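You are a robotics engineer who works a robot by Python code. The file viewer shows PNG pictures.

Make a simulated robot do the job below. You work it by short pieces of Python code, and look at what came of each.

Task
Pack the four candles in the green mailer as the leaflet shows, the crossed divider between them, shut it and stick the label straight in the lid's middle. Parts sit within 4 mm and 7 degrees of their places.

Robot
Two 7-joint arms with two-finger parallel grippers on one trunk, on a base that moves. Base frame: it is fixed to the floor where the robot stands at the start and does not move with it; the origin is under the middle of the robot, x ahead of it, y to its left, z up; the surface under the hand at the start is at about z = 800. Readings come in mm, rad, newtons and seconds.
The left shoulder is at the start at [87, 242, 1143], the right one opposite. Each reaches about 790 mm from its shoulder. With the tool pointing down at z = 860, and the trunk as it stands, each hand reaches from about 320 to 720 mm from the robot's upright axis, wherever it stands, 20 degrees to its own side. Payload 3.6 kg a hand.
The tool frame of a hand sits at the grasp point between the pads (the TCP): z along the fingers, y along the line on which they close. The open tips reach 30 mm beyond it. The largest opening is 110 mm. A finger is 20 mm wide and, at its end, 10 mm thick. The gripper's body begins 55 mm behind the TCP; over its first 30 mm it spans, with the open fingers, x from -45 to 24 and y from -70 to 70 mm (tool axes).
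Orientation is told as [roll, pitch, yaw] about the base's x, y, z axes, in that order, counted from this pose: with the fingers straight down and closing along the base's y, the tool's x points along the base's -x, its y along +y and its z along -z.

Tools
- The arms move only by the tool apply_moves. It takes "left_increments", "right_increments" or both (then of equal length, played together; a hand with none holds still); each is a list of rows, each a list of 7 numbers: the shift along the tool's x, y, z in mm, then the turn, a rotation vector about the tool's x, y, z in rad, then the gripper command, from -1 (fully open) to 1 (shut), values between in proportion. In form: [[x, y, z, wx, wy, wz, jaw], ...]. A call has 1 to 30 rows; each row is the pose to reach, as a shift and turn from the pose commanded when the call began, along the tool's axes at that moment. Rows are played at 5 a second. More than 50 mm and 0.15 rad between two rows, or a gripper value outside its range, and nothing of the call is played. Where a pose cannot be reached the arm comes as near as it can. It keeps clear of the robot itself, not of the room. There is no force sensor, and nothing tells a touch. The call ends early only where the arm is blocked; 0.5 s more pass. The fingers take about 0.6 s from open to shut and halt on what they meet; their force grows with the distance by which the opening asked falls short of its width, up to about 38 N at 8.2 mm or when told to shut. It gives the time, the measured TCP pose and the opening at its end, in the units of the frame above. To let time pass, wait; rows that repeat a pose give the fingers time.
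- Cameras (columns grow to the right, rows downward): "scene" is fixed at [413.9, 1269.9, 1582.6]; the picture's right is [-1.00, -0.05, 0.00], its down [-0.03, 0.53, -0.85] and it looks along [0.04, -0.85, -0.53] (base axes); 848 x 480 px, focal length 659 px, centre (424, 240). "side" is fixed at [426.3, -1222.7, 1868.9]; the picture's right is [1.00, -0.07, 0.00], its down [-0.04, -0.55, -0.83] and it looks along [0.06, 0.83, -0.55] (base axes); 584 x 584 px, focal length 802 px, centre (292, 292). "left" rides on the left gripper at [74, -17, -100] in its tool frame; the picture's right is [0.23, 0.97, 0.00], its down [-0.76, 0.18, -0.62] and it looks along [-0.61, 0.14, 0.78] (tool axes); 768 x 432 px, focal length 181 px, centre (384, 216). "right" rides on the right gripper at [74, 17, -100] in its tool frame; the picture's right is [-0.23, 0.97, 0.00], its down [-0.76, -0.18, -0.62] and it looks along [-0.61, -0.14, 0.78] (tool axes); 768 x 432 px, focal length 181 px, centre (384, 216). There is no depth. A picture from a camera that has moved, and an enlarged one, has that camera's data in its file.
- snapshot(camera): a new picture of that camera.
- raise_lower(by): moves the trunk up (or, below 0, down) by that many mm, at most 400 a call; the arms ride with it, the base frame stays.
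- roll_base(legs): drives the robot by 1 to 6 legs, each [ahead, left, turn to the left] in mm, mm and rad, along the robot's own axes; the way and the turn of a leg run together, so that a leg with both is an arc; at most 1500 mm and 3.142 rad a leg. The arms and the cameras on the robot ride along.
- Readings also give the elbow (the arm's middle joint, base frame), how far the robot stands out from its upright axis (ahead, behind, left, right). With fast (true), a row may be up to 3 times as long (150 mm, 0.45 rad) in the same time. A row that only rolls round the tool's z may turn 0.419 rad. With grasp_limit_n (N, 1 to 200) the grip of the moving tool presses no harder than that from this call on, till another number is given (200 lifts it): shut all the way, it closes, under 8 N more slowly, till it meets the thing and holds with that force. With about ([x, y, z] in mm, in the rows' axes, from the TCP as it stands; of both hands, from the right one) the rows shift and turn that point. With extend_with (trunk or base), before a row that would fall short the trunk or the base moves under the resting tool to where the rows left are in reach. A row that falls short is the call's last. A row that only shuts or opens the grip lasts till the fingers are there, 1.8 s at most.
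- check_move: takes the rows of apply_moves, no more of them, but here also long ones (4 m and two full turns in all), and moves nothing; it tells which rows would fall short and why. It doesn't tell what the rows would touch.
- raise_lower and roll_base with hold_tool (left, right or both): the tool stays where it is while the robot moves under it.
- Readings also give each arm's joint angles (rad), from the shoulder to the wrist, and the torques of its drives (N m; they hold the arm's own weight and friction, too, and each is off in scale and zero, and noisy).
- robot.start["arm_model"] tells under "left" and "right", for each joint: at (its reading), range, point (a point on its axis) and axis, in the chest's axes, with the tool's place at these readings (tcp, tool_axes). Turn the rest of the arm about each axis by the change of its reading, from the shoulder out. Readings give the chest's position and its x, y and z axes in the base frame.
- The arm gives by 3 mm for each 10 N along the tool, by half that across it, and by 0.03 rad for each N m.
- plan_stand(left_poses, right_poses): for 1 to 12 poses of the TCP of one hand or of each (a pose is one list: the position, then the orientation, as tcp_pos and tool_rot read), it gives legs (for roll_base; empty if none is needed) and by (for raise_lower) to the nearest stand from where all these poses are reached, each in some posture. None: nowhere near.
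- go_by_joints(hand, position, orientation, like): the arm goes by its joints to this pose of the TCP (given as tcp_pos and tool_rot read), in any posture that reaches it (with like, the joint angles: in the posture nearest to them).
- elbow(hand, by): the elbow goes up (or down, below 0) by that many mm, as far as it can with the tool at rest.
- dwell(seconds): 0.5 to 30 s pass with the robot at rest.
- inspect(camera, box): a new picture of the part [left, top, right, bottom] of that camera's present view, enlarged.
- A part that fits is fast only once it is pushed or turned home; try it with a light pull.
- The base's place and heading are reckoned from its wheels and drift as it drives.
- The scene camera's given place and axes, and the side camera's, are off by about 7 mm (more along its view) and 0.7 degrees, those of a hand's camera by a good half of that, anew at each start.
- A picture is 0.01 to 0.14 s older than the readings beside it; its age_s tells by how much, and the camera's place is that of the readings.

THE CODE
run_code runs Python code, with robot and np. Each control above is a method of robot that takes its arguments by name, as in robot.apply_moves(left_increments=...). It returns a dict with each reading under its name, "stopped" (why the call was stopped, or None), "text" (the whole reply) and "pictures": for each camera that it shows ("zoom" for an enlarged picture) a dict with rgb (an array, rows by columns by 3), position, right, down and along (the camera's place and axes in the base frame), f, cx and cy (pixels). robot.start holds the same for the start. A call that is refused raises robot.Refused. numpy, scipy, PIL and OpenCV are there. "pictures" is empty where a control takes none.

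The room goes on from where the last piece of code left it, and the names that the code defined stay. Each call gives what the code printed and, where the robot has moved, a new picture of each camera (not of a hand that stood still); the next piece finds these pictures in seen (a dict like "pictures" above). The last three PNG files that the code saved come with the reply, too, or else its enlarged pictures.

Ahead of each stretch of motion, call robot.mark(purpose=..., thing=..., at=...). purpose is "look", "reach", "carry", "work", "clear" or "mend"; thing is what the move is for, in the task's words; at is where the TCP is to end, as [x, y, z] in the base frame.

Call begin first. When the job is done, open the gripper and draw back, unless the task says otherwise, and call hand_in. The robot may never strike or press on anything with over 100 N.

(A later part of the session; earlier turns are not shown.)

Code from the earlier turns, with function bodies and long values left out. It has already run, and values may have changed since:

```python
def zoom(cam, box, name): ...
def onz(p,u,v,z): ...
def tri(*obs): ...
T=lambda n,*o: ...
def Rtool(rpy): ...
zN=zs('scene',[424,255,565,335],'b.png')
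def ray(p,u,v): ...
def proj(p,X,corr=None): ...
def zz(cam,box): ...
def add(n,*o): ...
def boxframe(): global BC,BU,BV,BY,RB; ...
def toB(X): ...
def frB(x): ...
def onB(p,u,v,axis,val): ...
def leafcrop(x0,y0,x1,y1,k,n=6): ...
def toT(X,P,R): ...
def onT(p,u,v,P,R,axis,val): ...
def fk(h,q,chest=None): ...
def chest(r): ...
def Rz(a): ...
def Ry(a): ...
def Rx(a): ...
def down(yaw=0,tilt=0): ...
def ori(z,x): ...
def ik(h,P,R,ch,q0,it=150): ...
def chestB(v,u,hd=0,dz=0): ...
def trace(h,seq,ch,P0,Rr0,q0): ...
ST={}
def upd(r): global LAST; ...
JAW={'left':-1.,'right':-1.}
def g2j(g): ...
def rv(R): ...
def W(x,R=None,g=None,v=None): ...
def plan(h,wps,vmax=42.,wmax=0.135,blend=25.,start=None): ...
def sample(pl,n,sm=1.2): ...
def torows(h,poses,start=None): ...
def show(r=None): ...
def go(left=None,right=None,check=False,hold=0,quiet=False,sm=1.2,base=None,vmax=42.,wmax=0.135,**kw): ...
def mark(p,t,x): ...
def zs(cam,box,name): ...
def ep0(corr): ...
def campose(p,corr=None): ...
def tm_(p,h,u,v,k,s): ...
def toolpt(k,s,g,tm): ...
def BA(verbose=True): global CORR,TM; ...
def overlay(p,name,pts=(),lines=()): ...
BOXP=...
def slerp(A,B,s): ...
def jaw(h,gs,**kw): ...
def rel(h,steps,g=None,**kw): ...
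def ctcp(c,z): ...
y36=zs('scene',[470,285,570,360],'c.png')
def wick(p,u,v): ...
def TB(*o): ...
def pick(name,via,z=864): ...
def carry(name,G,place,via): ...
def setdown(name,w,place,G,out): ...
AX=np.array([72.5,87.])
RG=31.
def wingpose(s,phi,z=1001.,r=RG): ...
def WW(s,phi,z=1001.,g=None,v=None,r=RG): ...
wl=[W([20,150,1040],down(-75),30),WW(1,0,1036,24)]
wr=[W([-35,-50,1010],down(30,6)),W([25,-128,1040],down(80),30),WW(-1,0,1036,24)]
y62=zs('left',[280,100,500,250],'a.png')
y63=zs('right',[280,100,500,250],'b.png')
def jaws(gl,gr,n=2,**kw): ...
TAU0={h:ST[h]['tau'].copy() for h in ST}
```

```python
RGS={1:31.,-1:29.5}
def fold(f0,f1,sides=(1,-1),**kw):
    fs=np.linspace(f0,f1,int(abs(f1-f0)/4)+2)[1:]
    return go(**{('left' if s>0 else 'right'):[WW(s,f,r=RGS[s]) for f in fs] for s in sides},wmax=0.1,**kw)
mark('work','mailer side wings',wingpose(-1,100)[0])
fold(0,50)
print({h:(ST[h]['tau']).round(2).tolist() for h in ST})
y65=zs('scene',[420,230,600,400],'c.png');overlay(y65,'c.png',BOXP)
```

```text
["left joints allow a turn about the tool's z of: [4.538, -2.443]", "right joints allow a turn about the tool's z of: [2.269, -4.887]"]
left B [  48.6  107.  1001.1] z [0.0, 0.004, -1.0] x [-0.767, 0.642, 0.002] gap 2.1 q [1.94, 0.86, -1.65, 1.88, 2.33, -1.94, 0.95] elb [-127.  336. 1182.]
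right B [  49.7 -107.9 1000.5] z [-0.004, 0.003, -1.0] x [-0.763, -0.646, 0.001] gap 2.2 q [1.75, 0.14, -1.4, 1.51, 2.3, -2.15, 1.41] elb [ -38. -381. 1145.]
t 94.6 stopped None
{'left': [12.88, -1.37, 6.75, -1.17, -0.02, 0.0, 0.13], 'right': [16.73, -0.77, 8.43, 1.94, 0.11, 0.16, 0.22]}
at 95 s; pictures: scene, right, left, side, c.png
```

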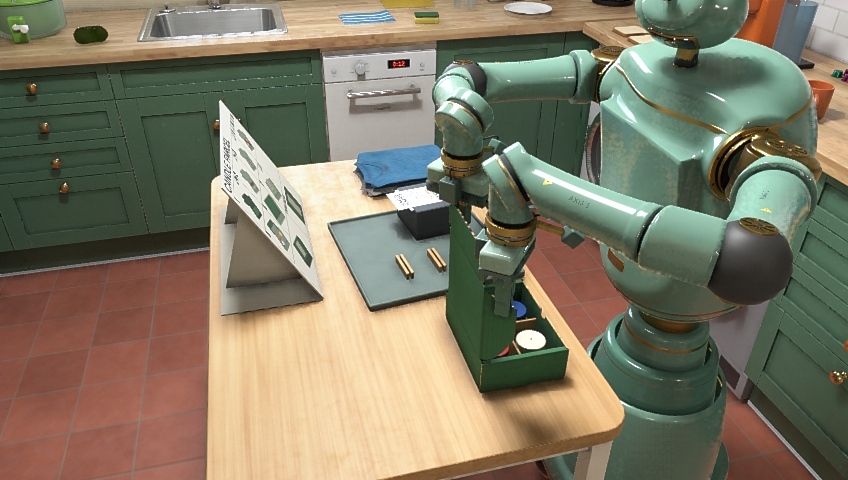

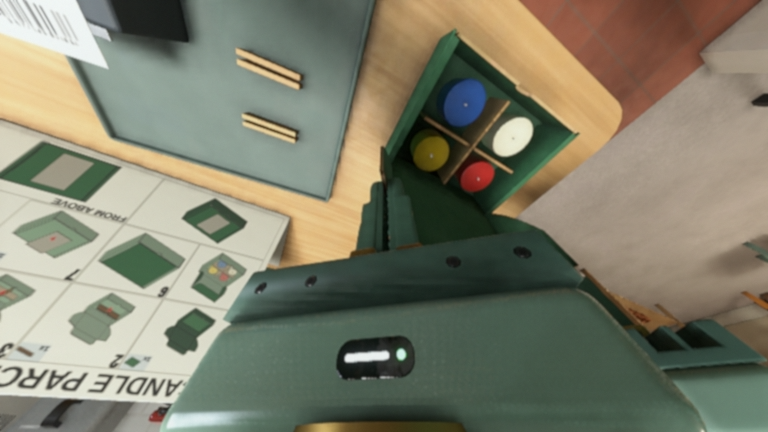

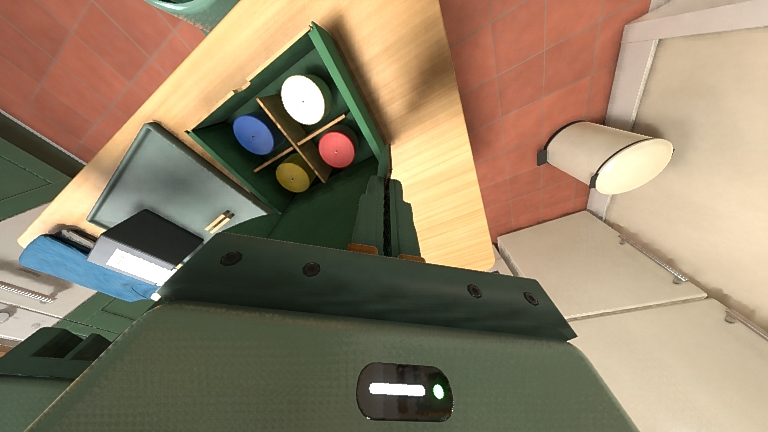

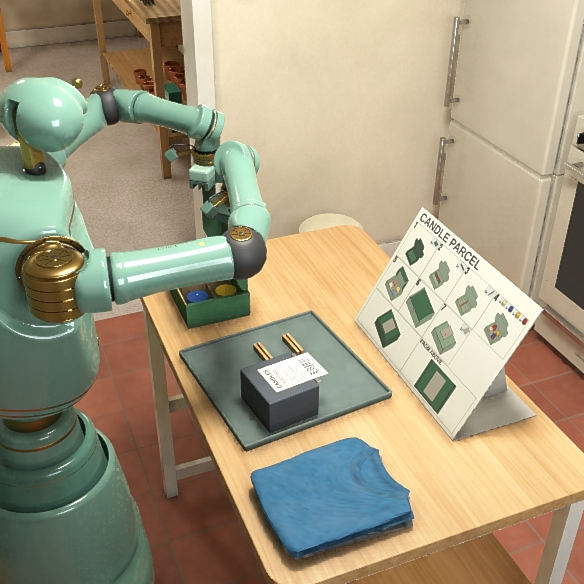

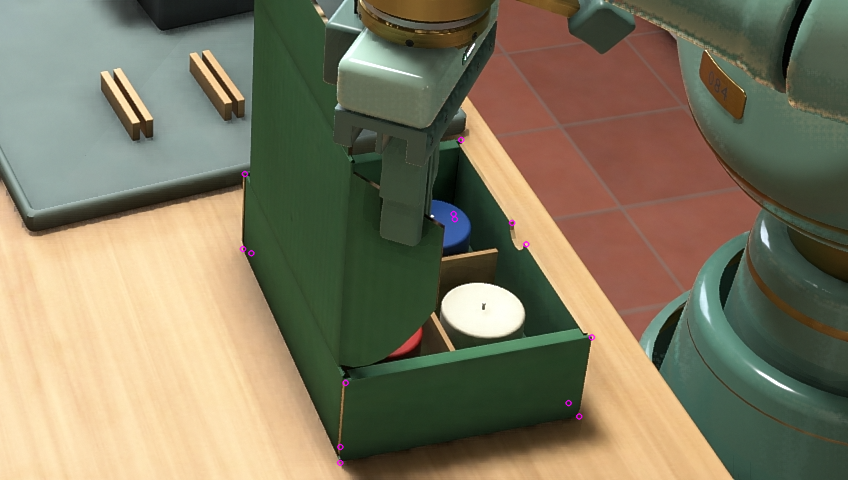

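```python
fold(50,102)
print({h:(ST[h]['tau']).round(2).tolist() for h in ST})
jaws(44,44,2)
y66=zs('left',[280,80,500,230],'a.png')
y67=zs('right',[280,80,500,230],'b.png')
y68=zs('scene',[420,230,600,400],'c.png');overlay(y68,'c.png',BOXP)
```

```text
["left joints allow a turn about the tool's z of: [5.585, -1.571]", "right joints allow a turn about the tool's z of: [1.396, -5.76]"]
left B [  43.    80.8 1001.7] z [-0.005, -0.0, -1.0] x [-0.979, -0.204, 0.005] gap 2.1 q [2.09, 0.79, -1.83, 1.9, 2.34, -1.78, 1.83] elb [-120.  318. 1212.]
right B [  44.   -79.7 1000.1] z [0.004, -0.008, -1.0] x [-0.978, 0.209, -0.006] gap 2.3 q [1.91, 0.06, -1.61, 1.45, 2.34, -1.91, 2.21] elb [ -39. -358. 1190.]
t 97.2 stopped None
{'left': [13.45, -2.23, 7.02, -1.42, 0.14, 0.4, 0.03], 'right': [16.75, -1.15, 8.55, 0.56, -0.13, 0.47, 0.22]}
left B [  42.9   80.4 1001.3] z [0.005, -0.002, -1.0] x [-0.978, -0.206, -0.004] gap 44.9 q [2.09, 0.79, -1.83, 1.91, 2.33, -1.78, 1.84] elb [-117.  318. 1211.]
right B [  43.9  -79.6 1001.7] z [0.004, -0.006, -1.0] x [-0.976, 0.217, -0.005] gap 44.5 q [1.92, 0.06, -1.61, 1.45, 2.34, -1.91, 2.22] elb [ -41. -356. 1190.]
t 98.1 stopped None
at 98 s; pictures: scene, right, left, side, a.png, b.png, c.png
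```

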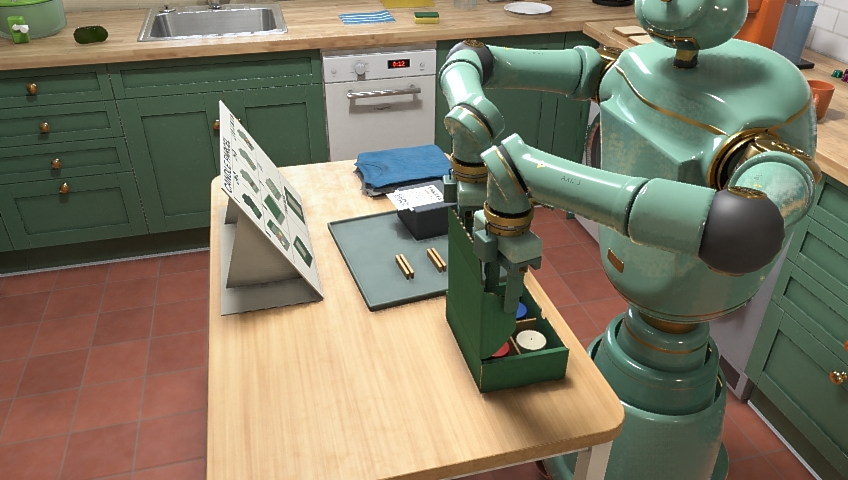

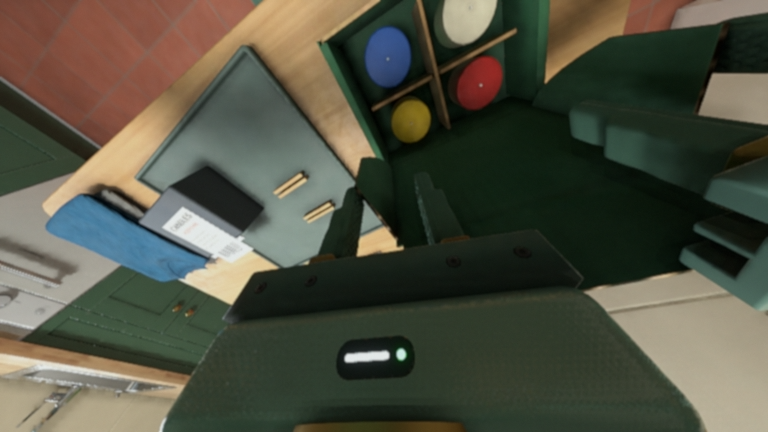

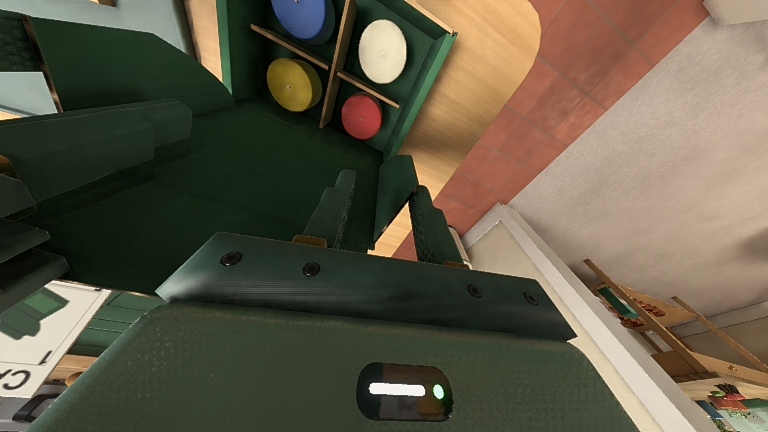

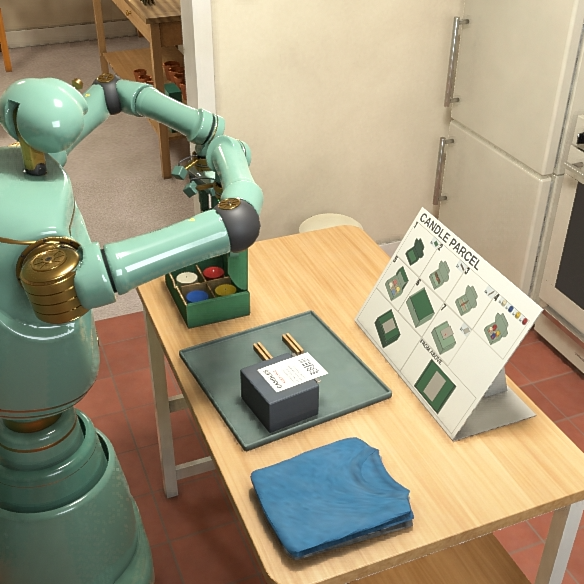

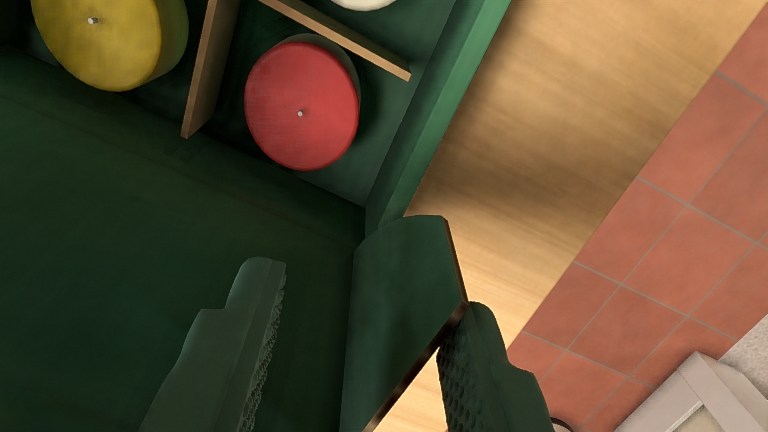

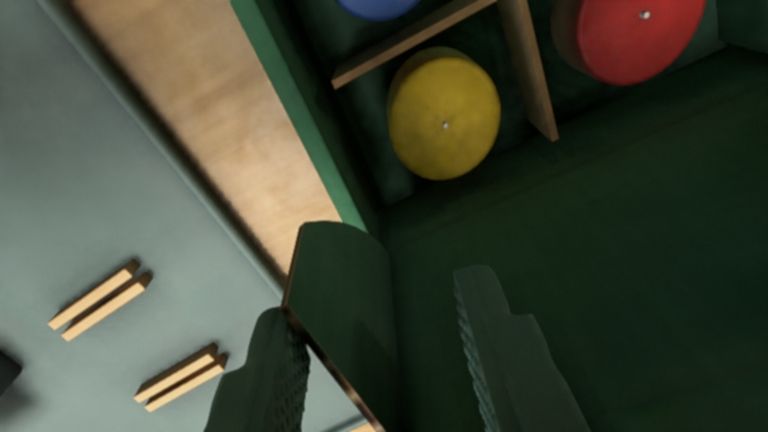

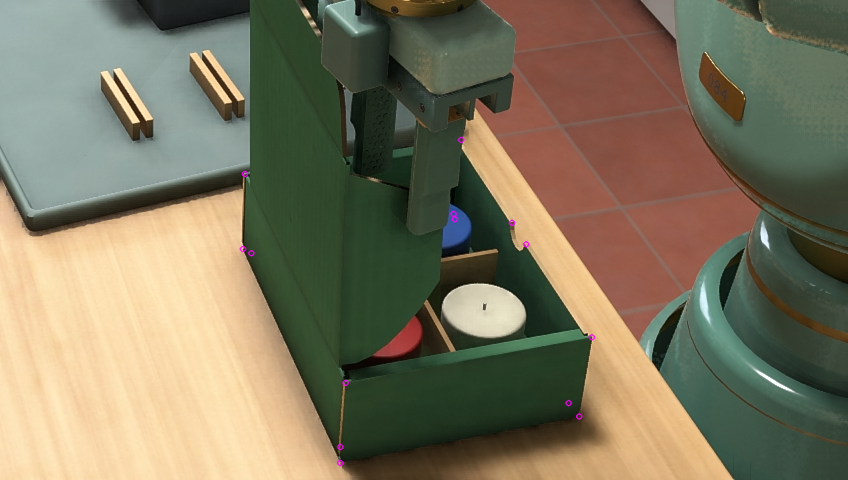

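```python
def wang(X,s): return np.degrees(np.arctan2(AX[0]-X[0],s*X[1]-AX[1])).round(1),np.hypot(AX[0]-X[0],s*X[1]-AX[1]).round(1)
for p,o,z,s in((y66,(467,302),979.5,1),(y66,(444,217),926,1),(y67,(283,308),979.5,-1),(y67,(301,226),926,-1)):
    X=onB(p,*o,2,z);print(X,wang(X,s))
jaws(72,72,3)
y69=zs('left',[280,80,500,230],'a.png')
y70=zs('right',[280,80,500,230],'b.png')
```

```text
[ 26.6 100.3 979.5] (np.float64(73.8), np.float64(47.8))
[ 25.3  99.5 926. ] (np.float64(75.2), np.float64(48.9))
[ 26.  -99.9 979.5] (np.float64(74.5), np.float64(48.3))
[ 24.1 -99.7 926. ] (np.float64(75.3), np.float64(50.0))
left B [  42.9   80.8 1001.2] z [0.004, -0.0, -1.0] x [-0.978, -0.206, -0.004] gap 72.5 q [2.09, 0.79, -1.83, 1.91, 2.33, -1.78, 1.84] elb [-117.  320. 1214.]
right B [  44.5  -79.6 1001.2] z [0.006, -0.007, -1.0] x [-0.976, 0.216, -0.007] gap 72.5 q [1.92, 0.06, -1.61, 1.45, 2.34, -1.91, 2.22] elb [ -39. -358. 1188.]
t 99.1 stopped None
at 99 s; pictures: scene, right, left, side, a.png, b.png
```

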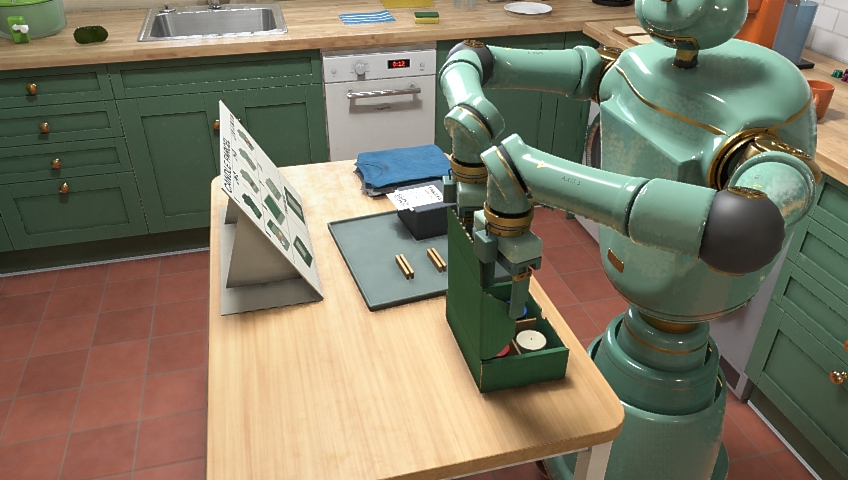

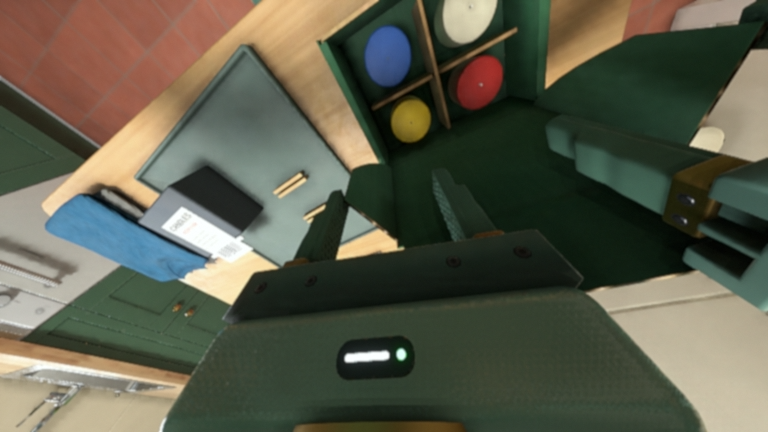

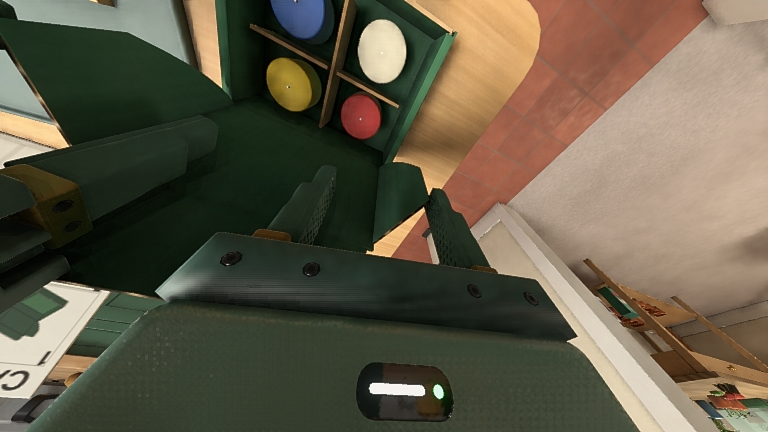

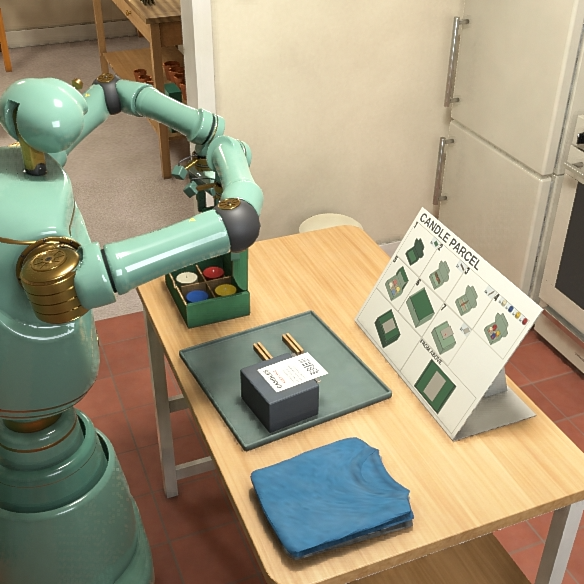

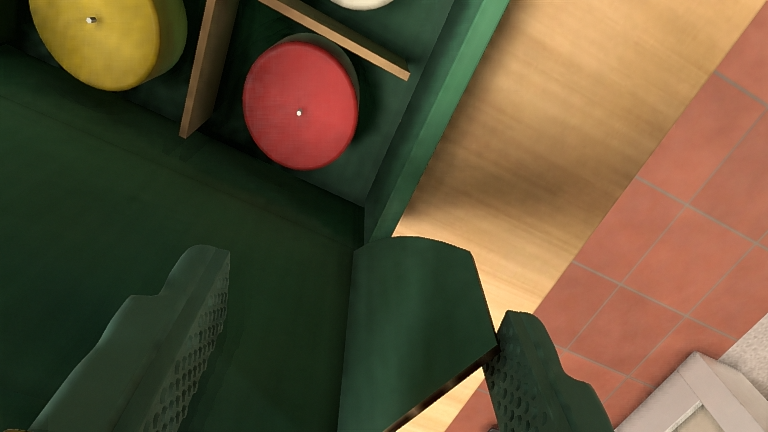

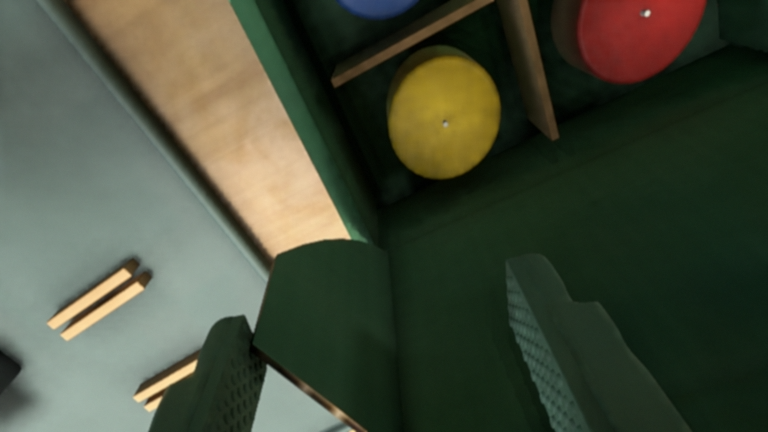

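```python
for p,o,z,s in((y69,(497,345),979.5,1),(y69,(470,252),926,1),(y70,(252,344),979.5,-1),(y70,(275,257),926,-1)):
    X=onB(p,*o,2,z);print(X,wang(X,s))
jaws(90,90,3)
y71=zs('left',[280,80,500,230],'a.png')
y72=zs('right',[280,80,500,230],'b.png')
```

```text
[ 34.4 114.8 979.5] (np.float64(53.8), np.float64(47.2))
[ 32.1 114.2 926. ] (np.float64(56.0), np.float64(48.7))
[  32.5 -113.7  979.5] (np.float64(56.3), np.float64(48.1))
[  30.4 -113.8  926. ] (np.float64(57.5), np.float64(49.9))
left B [  42.9   80.5 1001.2] z [0.0, -0.01, -1.0] x [-0.978, -0.206, 0.002] gap 89.6 q [2.09, 0.79, -1.83, 1.91, 2.34, -1.78, 1.83] elb [-121.  320. 1214.]
right B [  44.1  -79.1 1001.7] z [0.006, -0.007, -1.0] x [-0.976, 0.216, -0.007] gap 90.2 q [1.92, 0.06, -1.61, 1.45, 2.34, -1.91, 2.22] elb [ -41. -357. 1190.]
t 100.1 stopped None
at 100 s; pictures: scene, right, left, side, a.png, b.png
```

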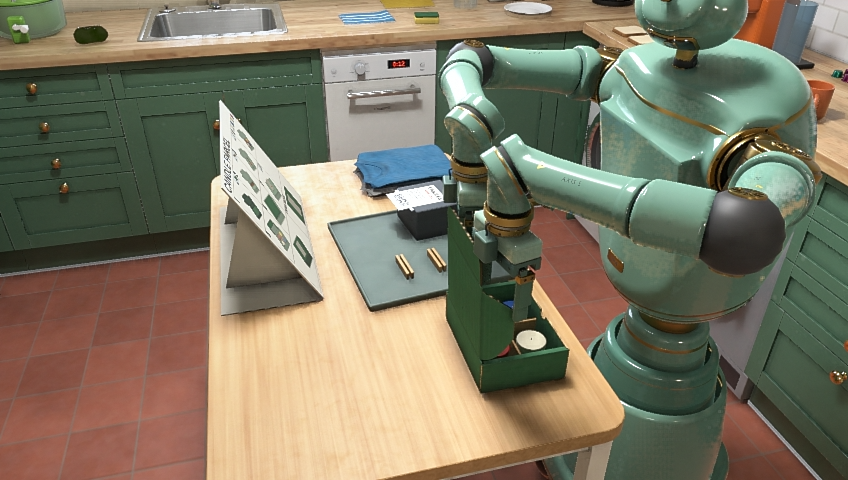

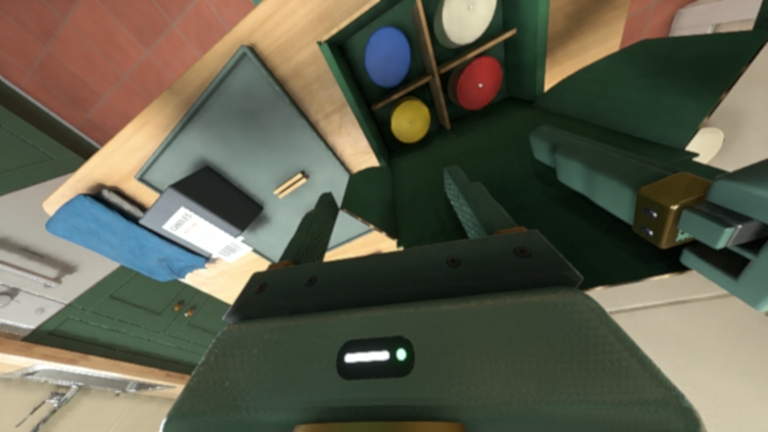

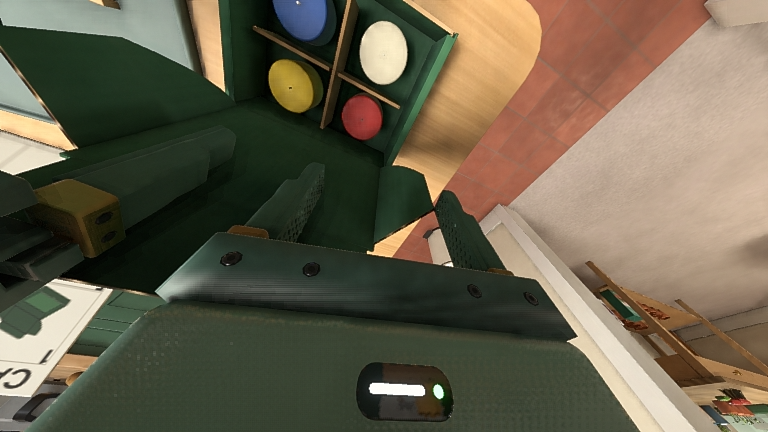

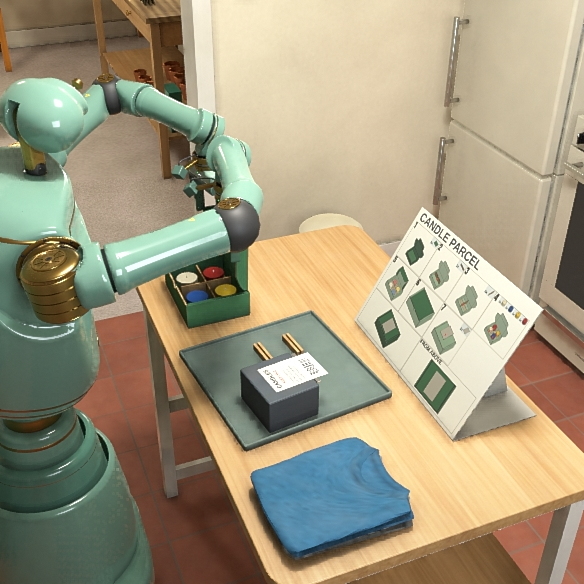

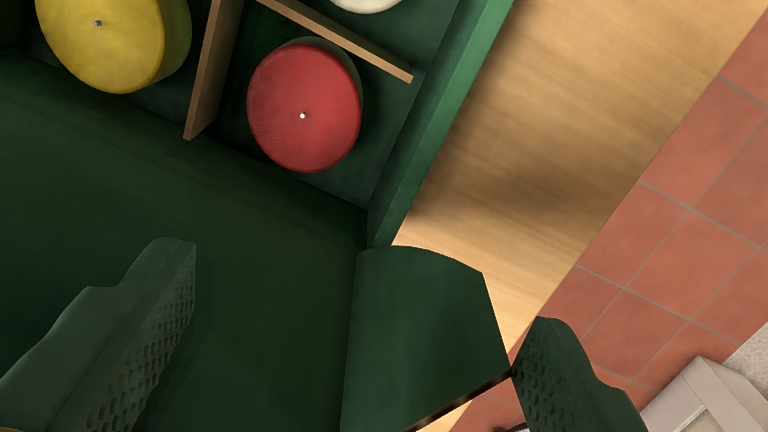

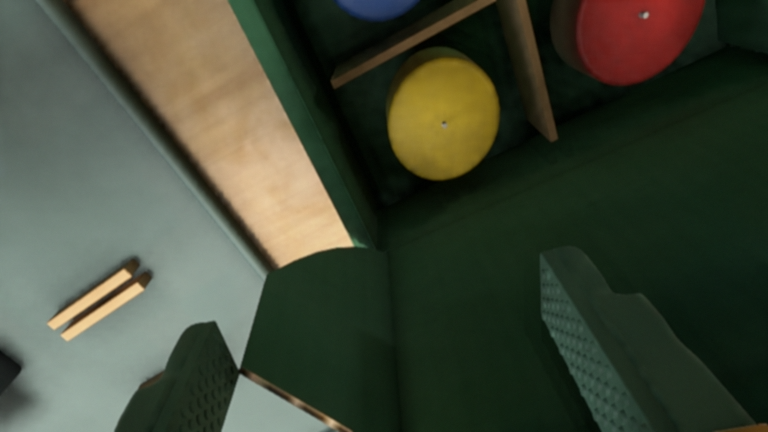

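```python
for p,o,z,s,h in((y71,(511,372),979.5,1,'left'),(y71,(482,272),926,1,'left'),(y72,(240,372),979.5,-1,'right'),(y72,(268,273),926,-1,'right'),(y69,(497,345),979.5,1,'left'),(y70,(252,344),979.5,-1,'right')):
    X=onB(p,*o,2,z);print(X,wang(X,s),toT(frB(X),p['ST'][h]['P'],p['ST'][h]['R']),p['ST'][h]['gap']/2)
y73=zs('left',[0,0,200,180],'a.png')
y74=zs('right',[600,0,768,160],'b.png')
y75=zs('scene',[450,250,560,370],'c.png')
```

```text
[ 39.4 121.  979.5] (np.float64(44.2), np.float64(47.4)) [-5.  40.6 21.3] 44.8
[ 35.8 119.4 926. ] (np.float64(48.6), np.float64(48.9)) [-1.2 40.3 74.8] 44.8
[  39.7 -121.6  979.5] (np.float64(43.5), np.float64(47.7)) [ -4.7 -42.3  22.5] 45.1
[  35.1 -118.9  926. ] (np.float64(49.6), np.float64(49.1)) [  0.7 -40.3  75.9] 45.1
[ 34.4 114.8 979.5] (np.float64(53.8), np.float64(47.2)) [ 1.4 35.1 21.7] 36.25
[  32.5 -113.7  979.5] (np.float64(56.3), np.float64(48.1)) [  4.4 -35.8  21.9] 36.25
at 100 s; pictures: a.png, b.png, c.png
```

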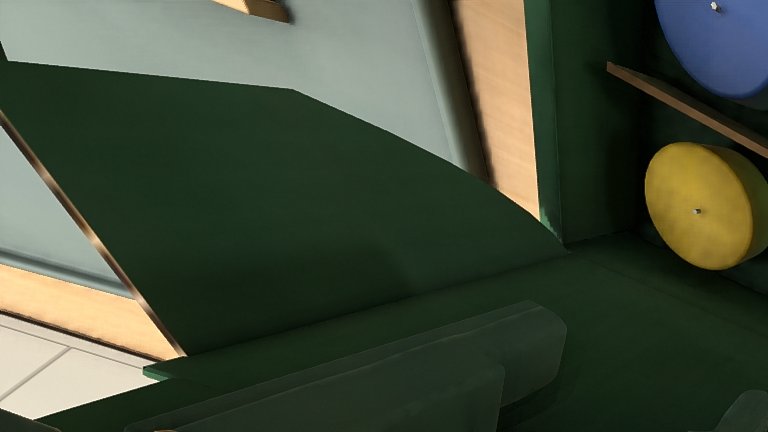

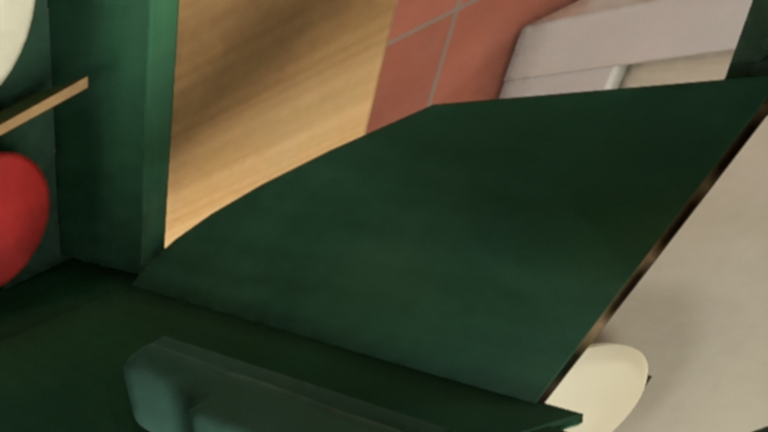

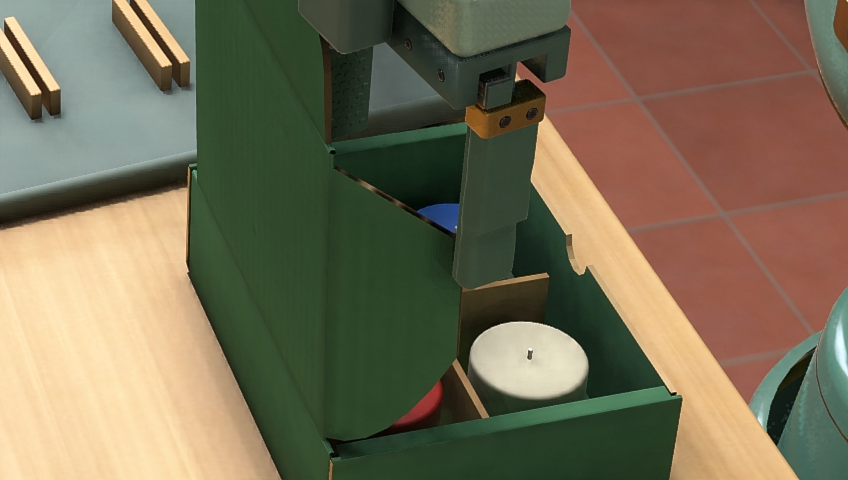

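```python
print('lid corner now',onB(y75,333,150,1,88),'start',onB(zN,368,194,1,88),'before',onB(y36,202,15,1,88))
print('curve',[np.round([np.hypot(X[0]-72.5,X[1]-87),X[2]-863],1).tolist() for X in [ (lambda o,d:(o+d*(((np.array([72.5,87,0])-o)@n)/(d@n))))(toB(ray(y75,u,v)[0]),ray(y75,u,v)[1]@RB) for n in [np.array([np.cos(np.radians(47)),np.sin(np.radians(47)),0])] for u,v in((332,440),(350,440),(380,432),(410,412),(435,387),(457,358),(457,236),(335,168))]])
def hboxes(h):
    cy=-17 if h=='left' else 17
    return [((-24,24),(-62,62),(-125,-56)),((-47,-22),(-22,22),(-110,-60)),((65,98),(cy-16,cy+16),(-135,-96)),((30,70),(cy-14,cy+10),(-140,-112)),((-40,40),(-40,40),(-230,-125))]
def hpts(h,P,R,gap=3):
    out=[]
    bs=hboxes(h)+[((-10,10),(s*gap/2,s*(gap/2+10)),(2,30)) for s in(1,-1)]+[((-11,11),(s*gap/2,s*(gap/2+15.5)),(-56,2)) for s in(1,-1)]
    for b in bs:
        g=np.stack(np.meshgrid(*[np.linspace(a,c,max(2,int(abs(c-a)/6)+1)) for a,c in b]),-1).reshape(-1,3);out.append(g)
    return np.concatenate(out)@R.T+P
from scipy.spatial import cKDTree
def hdist(L,Rr,gl=3,gr=3): return cKDTree(hpts('left',*L,gl)).query(hpts('right',*Rr,gr))[0].min().round(1)
for fl,fr in((140,50),(140,60),(140,70),(140,80),(125,85),(110,110),(100,100),(80,140),(60,140),(50,140)):
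    print(fl,fr,hdist(wingpose(1,fl,r=37),wingpose(-1,fr,r=37)))
```

```text
lid corner now [  77.5   88.  1006.5] start [  73.   88. 1006.] before [  72.7   88.  1005.9]
curve [[2.5, 1.0], [10.1, 4.3], [22.2, 13.8], [33.6, 29.1], [42.7, 45.6], [50.2, 63.1], [45.7, 119.3], [3.4, 132.5]]
140 50 15.7
140 60 12.0
140 70 6.3
140 80 3.4
125 85 25.4
110 110 15.8
100 100 30.7
80 140 3.4
60 140 12.0
50 140 15.7
at 100 s; pictures: none, as the robot has not moved
```

```python
AX[0]=75.5;RGS={1:37.,-1:37.}
sch=[(88,76,32),(75,60,34),(60,38,36),(49,20,37)]
wl=[WW(1,f,g=g,r=r) for f,g,r in sch];wr=[WW(-1,f,g=g,r=r) for f,g,r in sch]
go(left=wl+[WW(1,f,r=37) for f in range(60,140,13)],right=wr,check=True)
mark('work','mailer side wings',wingpose(1,138,r=37)[0])
go(left=wl,right=wr)
jaws(0,0,1,grasp_limit_n=12)
fold(49,138,sides=(1,))
print({h:(ST[h]['tau']).round(2).tolist() for h in ST})
y76=zs('scene',[420,230,600,400],'c.png');overlay(y76,'c.png',BOXP)
```

```text
20 rows: every row is in reach
["left joints allow a turn about the tool's z of: [4.538, -2.443]", "right joints allow a turn about the tool's z of: [2.443, -4.887]"]
left B [  47.3  111.8 1000.8] z [-0.003, 0.005, -1.0] x [-0.757, 0.653, 0.006] gap 60.7 q [1.95, 0.88, -1.66, 1.89, 2.34, -1.95, 0.93] elb [-133.  341. 1182.]
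right B [  48.1 -111.  1001. ] z [-0.002, 0.006, -1.0] x [-0.752, -0.659, -0.002] gap 57.4 q [1.74, 0.16, -1.4, 1.53, 2.3, -2.15, 1.4] elb [ -37. -387. 1142.]
t 102.5 stopped None
left B [  47.2  111.7 1000.4] z [-0.008, 0.004, -1.0] x [-0.756, 0.655, 0.009] gap 1.7 q [1.95, 0.87, -1.66, 1.89, 2.34, -1.95, 0.93] elb [-128.  340. 1182.]
right B [  47.8 -110.9 1000.7] z [-0.008, 0.01, -1.0] x [-0.749, -0.662, -0.001] gap 2.1 q [1.74, 0.16, -1.4, 1.53, 2.3, -2.15, 1.4] elb [ -37. -387. 1142.]
t 106.5 stopped None
["left joints allow a turn about the tool's z of: [6.109, -1.047]"]
left B [  51.2   58.9 1001.9] z [0.008, 0.002, -1.0] x [-0.672, -0.74, -0.007] gap 2.2 q [2.18, 0.69, -1.96, 1.86, 2.34, -1.65, 2.41] elb [-110.  296. 1240.]
right B [  48.6 -111.  1000.9] z [-0.006, 0.0, -1.0] x [-0.755, -0.655, 0.004] gap 2.2 q [1.75, 0.15, -1.4, 1.52, 2.31, -2.15, 1.4] elb [ -35. -384. 1144.]
t 110.2 stopped None
{'left': [14.29, -2.03, 6.74, -1.87, 0.11, 0.54, 0.21], 'right': [15.28, -1.86, 7.91, 2.67, 0.21, 0.32, 0.03]}
at 110 s; pictures: scene, right, left, side, c.png
```

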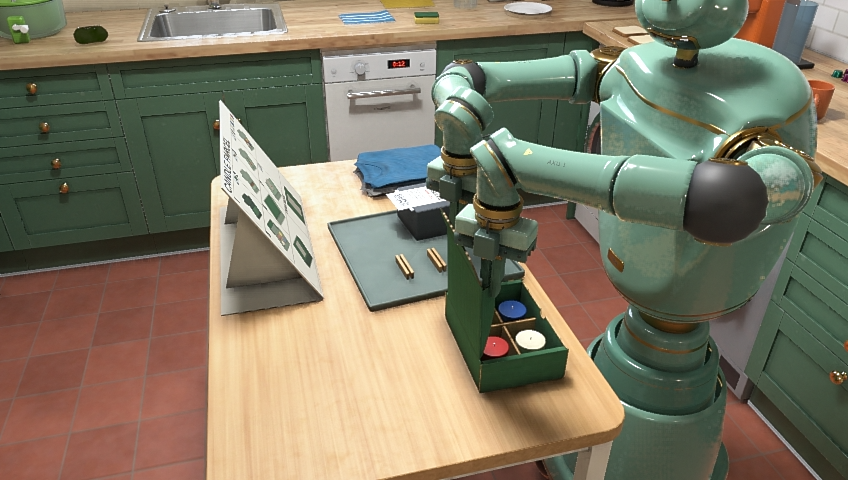

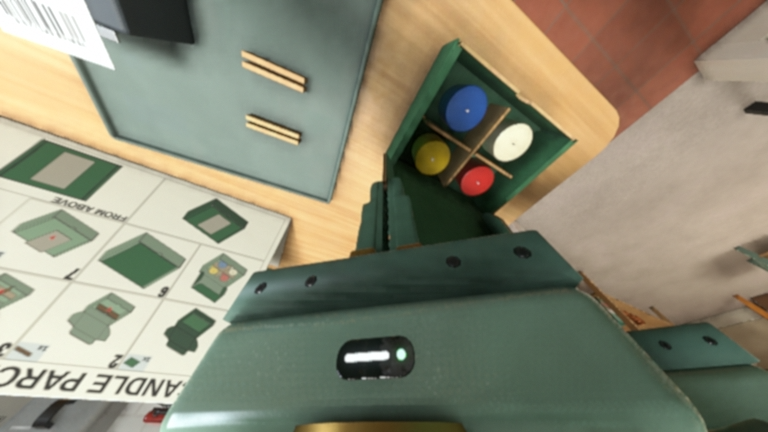

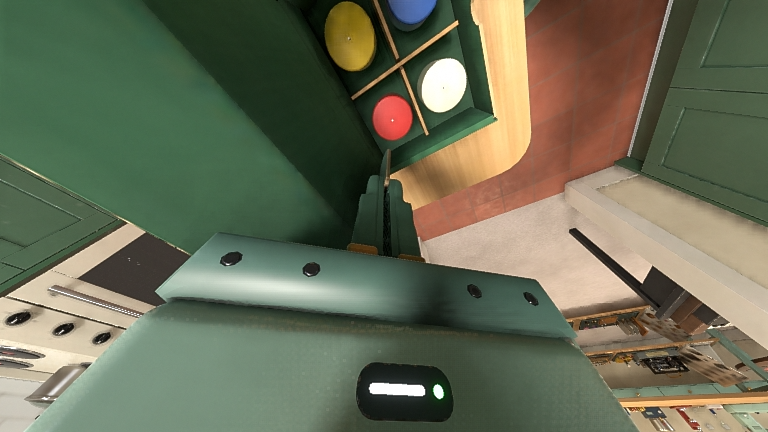

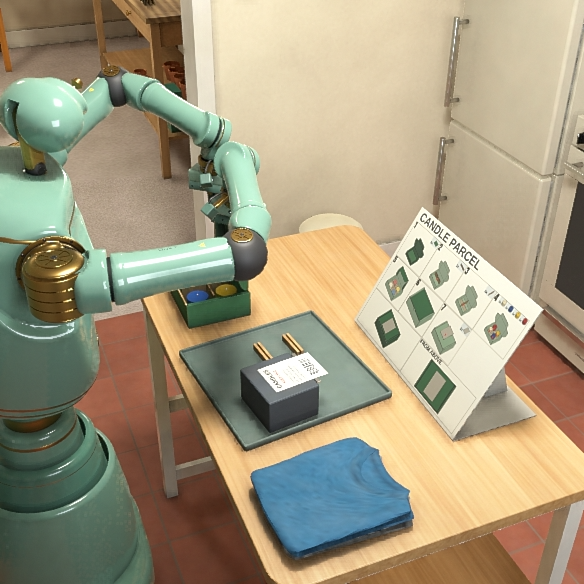

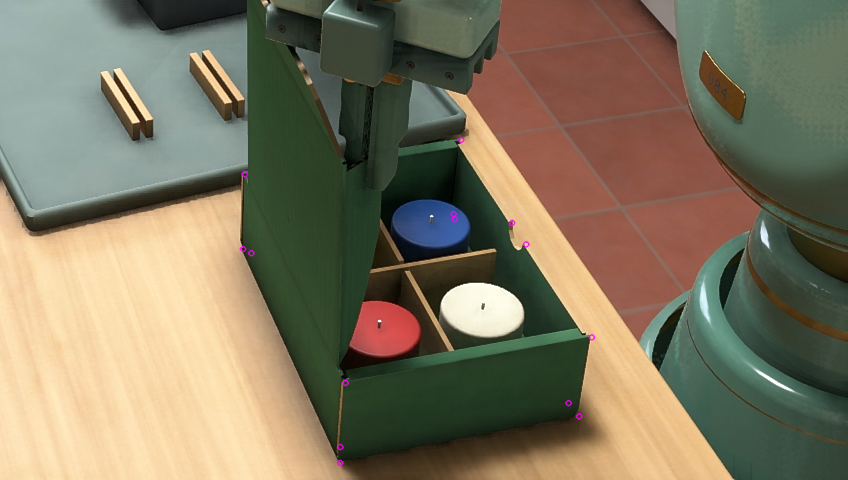

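```python
fold(138,88,sides=(1,))
jaw('left',[64,64,64])
y77=zs('left',[280,80,500,230],'a.png')
y78=zs('scene',[410,190,600,400],'c.png');overlay(y78,'c.png',BOXP)
```

```text
["left joints allow a turn about the tool's z of: [5.236, -1.745]"]
left B [  37.    88.8 1002.2] z [0.005, -0.004, -1.0] x [-1.0, 0.029, -0.005] gap 2.3 q [2.06, 0.83, -1.8, 1.93, 2.33, -1.81, 1.61] elb [-126.  330. 1209.]
right B [  47.8 -111.  1000.6] z [0.002, 0.005, -1.0] x [-0.753, -0.658, -0.005] gap 2.2 q [1.74, 0.16, -1.4, 1.54, 2.3, -2.15, 1.4] elb [ -37. -388. 1144.]
t 112.7 stopped None
left gap 64.0 [  38.    87.5 1000.3] None
at 114 s; pictures: scene, left, side, a.png, c.png
```

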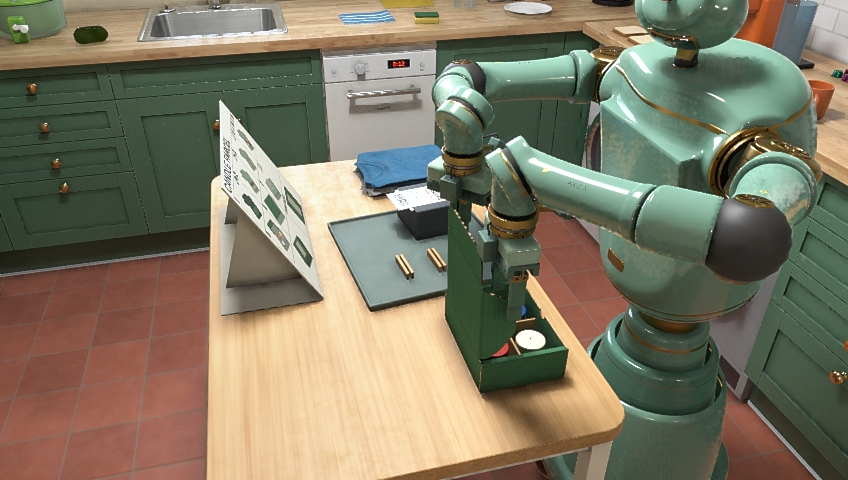

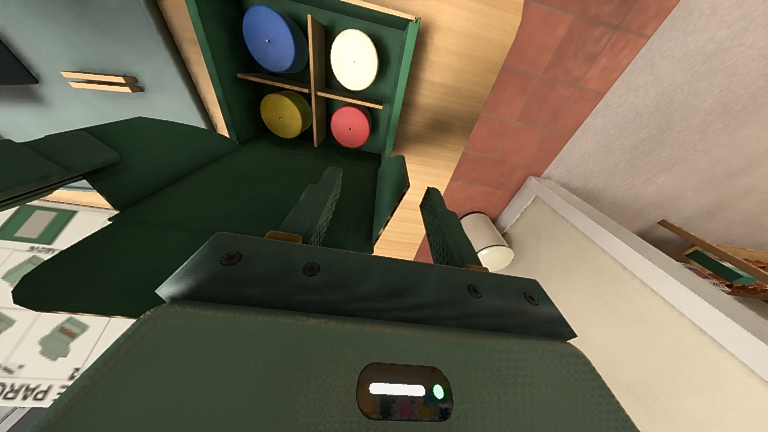

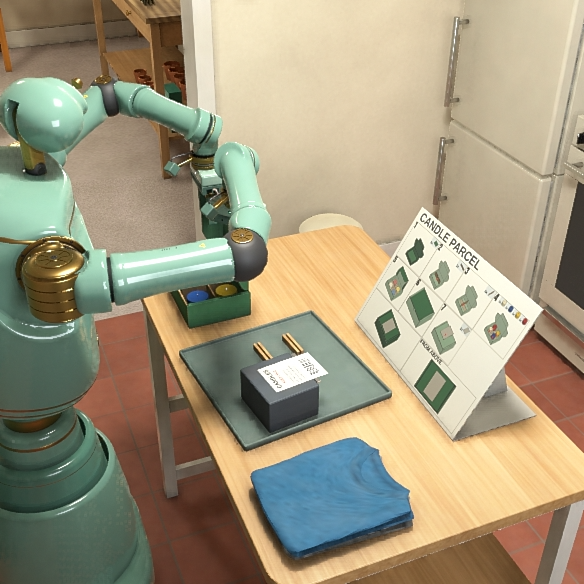

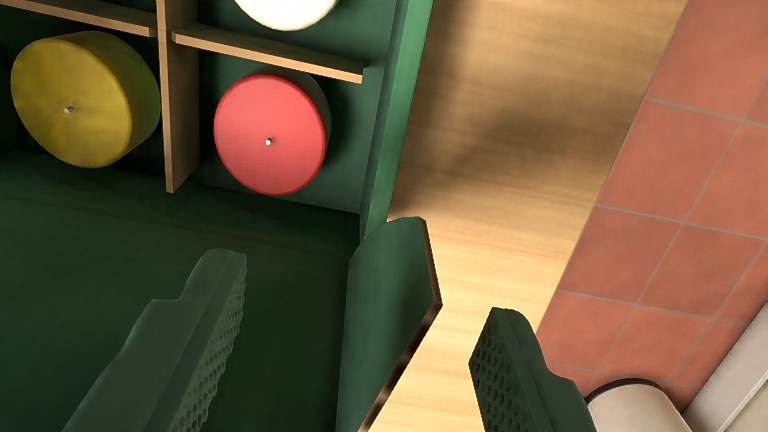

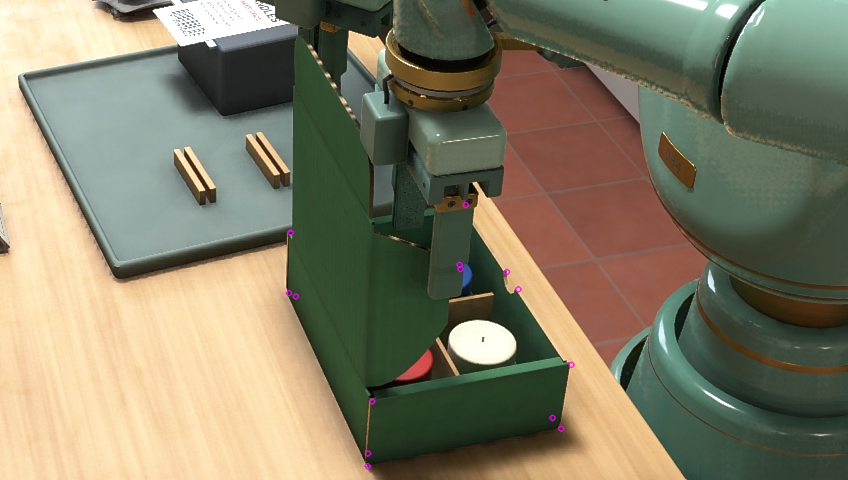

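```python
A=onB(y77,440,306,2,980.5);B_=onB(y77,423,219,2,927);C=onB(y77,362,428,2,996);print(A,B_,C,wang(A,1),wang(B_,1))
print(onB(y78,374,222,1,88))
```

```text
[ 28.  105.  980.5] [ 26.2 104.6 927. ] [ 58.   91.1 996. ] (np.float64(69.2), np.float64(50.8)) (np.float64(70.4), np.float64(52.3))
[  76.2   88.  1007. ]
at 114 s; pictures: none, as the robot has not moved
```

```python
GP=40.
def sidepose(s,pad,utip,z=953.,gap=GP):
    R=down(-90*s,70);tip=np.array([pad+gap/2,s*utip,z]);return tip-30*R[:,2],R
def SW(s,pad,utip,z=953.,g=None,v=None,gap=GP):
    P,R=sidepose(s,pad,utip,z,gap);return W(P,R,g,v)
wl=[W([37,90,1035],down(-2),v=35),W([45,165,1030],down(-40,25),GP),SW(1,46,150,960),SW(1,44,118)]
wr=[W([47,-112,1035],down(41),v=35),W([55,-175,1030],down(60,25),GP),SW(-1,52,160,960),SW(-1,52,133)]
go(left=wl+[SW(1,41,90),SW(1,40.5,58)],right=wr+[SW(-1,41,90),SW(-1,40.5,58)],check=True)
print(hdist(sidepose(1,40,58),sidepose(-1,40,58),40,40))
```

```text
19 rows: every row is in reach
109.2
at 114 s; pictures: scene, side
```

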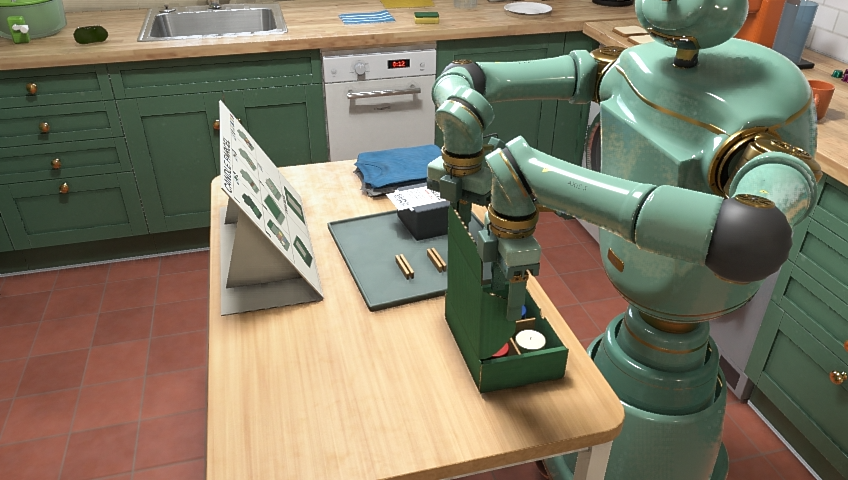

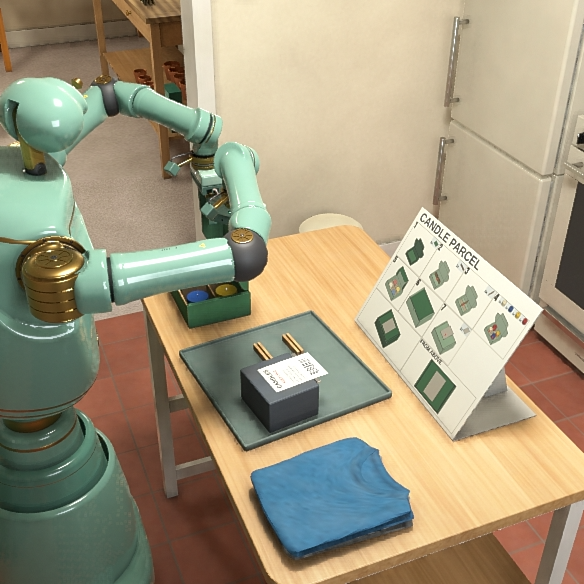

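```python
mark('reach','mailer side wings',sidepose(-1,52,133)[0])
jaw('right',[GP],grasp_limit_n=200)
go(left=wl,right=wr,grasp_limit_n=200)
y79=zs('left',[280,100,500,250],'a.png')
y80=zs('right',[280,100,500,250],'b.png')
y81=zs('scene',[400,190,600,400],'c.png');overlay(y81,'c.png',BOXP)
```

```text
right gap 40.4 [  47.8 -110.6 1001.1] None
["left joints allow a turn about the tool's z of: [3.142, -4.014]", "right joints allow a turn about the tool's z of: [4.189, -2.793]"]
left B [ 66.4 147.5 963.5] z [-0.004, -0.939, -0.344] x [0.004, 0.344, -0.939] gap 39.8 q [0.83, 1.0, -0.58, 1.51, 2.8, -1.65, -0.89] elb [-220.  376. 1013.]
right B [  71.4 -161.7  963.4] z [-0.005, 0.94, -0.34] x [-0.003, -0.34, -0.94] gap 40.4 q [0.78, 0.36, -0.46, 1.71, 2.06, -1.55, -0.44] elb [-162. -466.  911.]
t 118.8 stopped None
at 119 s; pictures: scene, right, left, side, a.png, b.png, c.png
```

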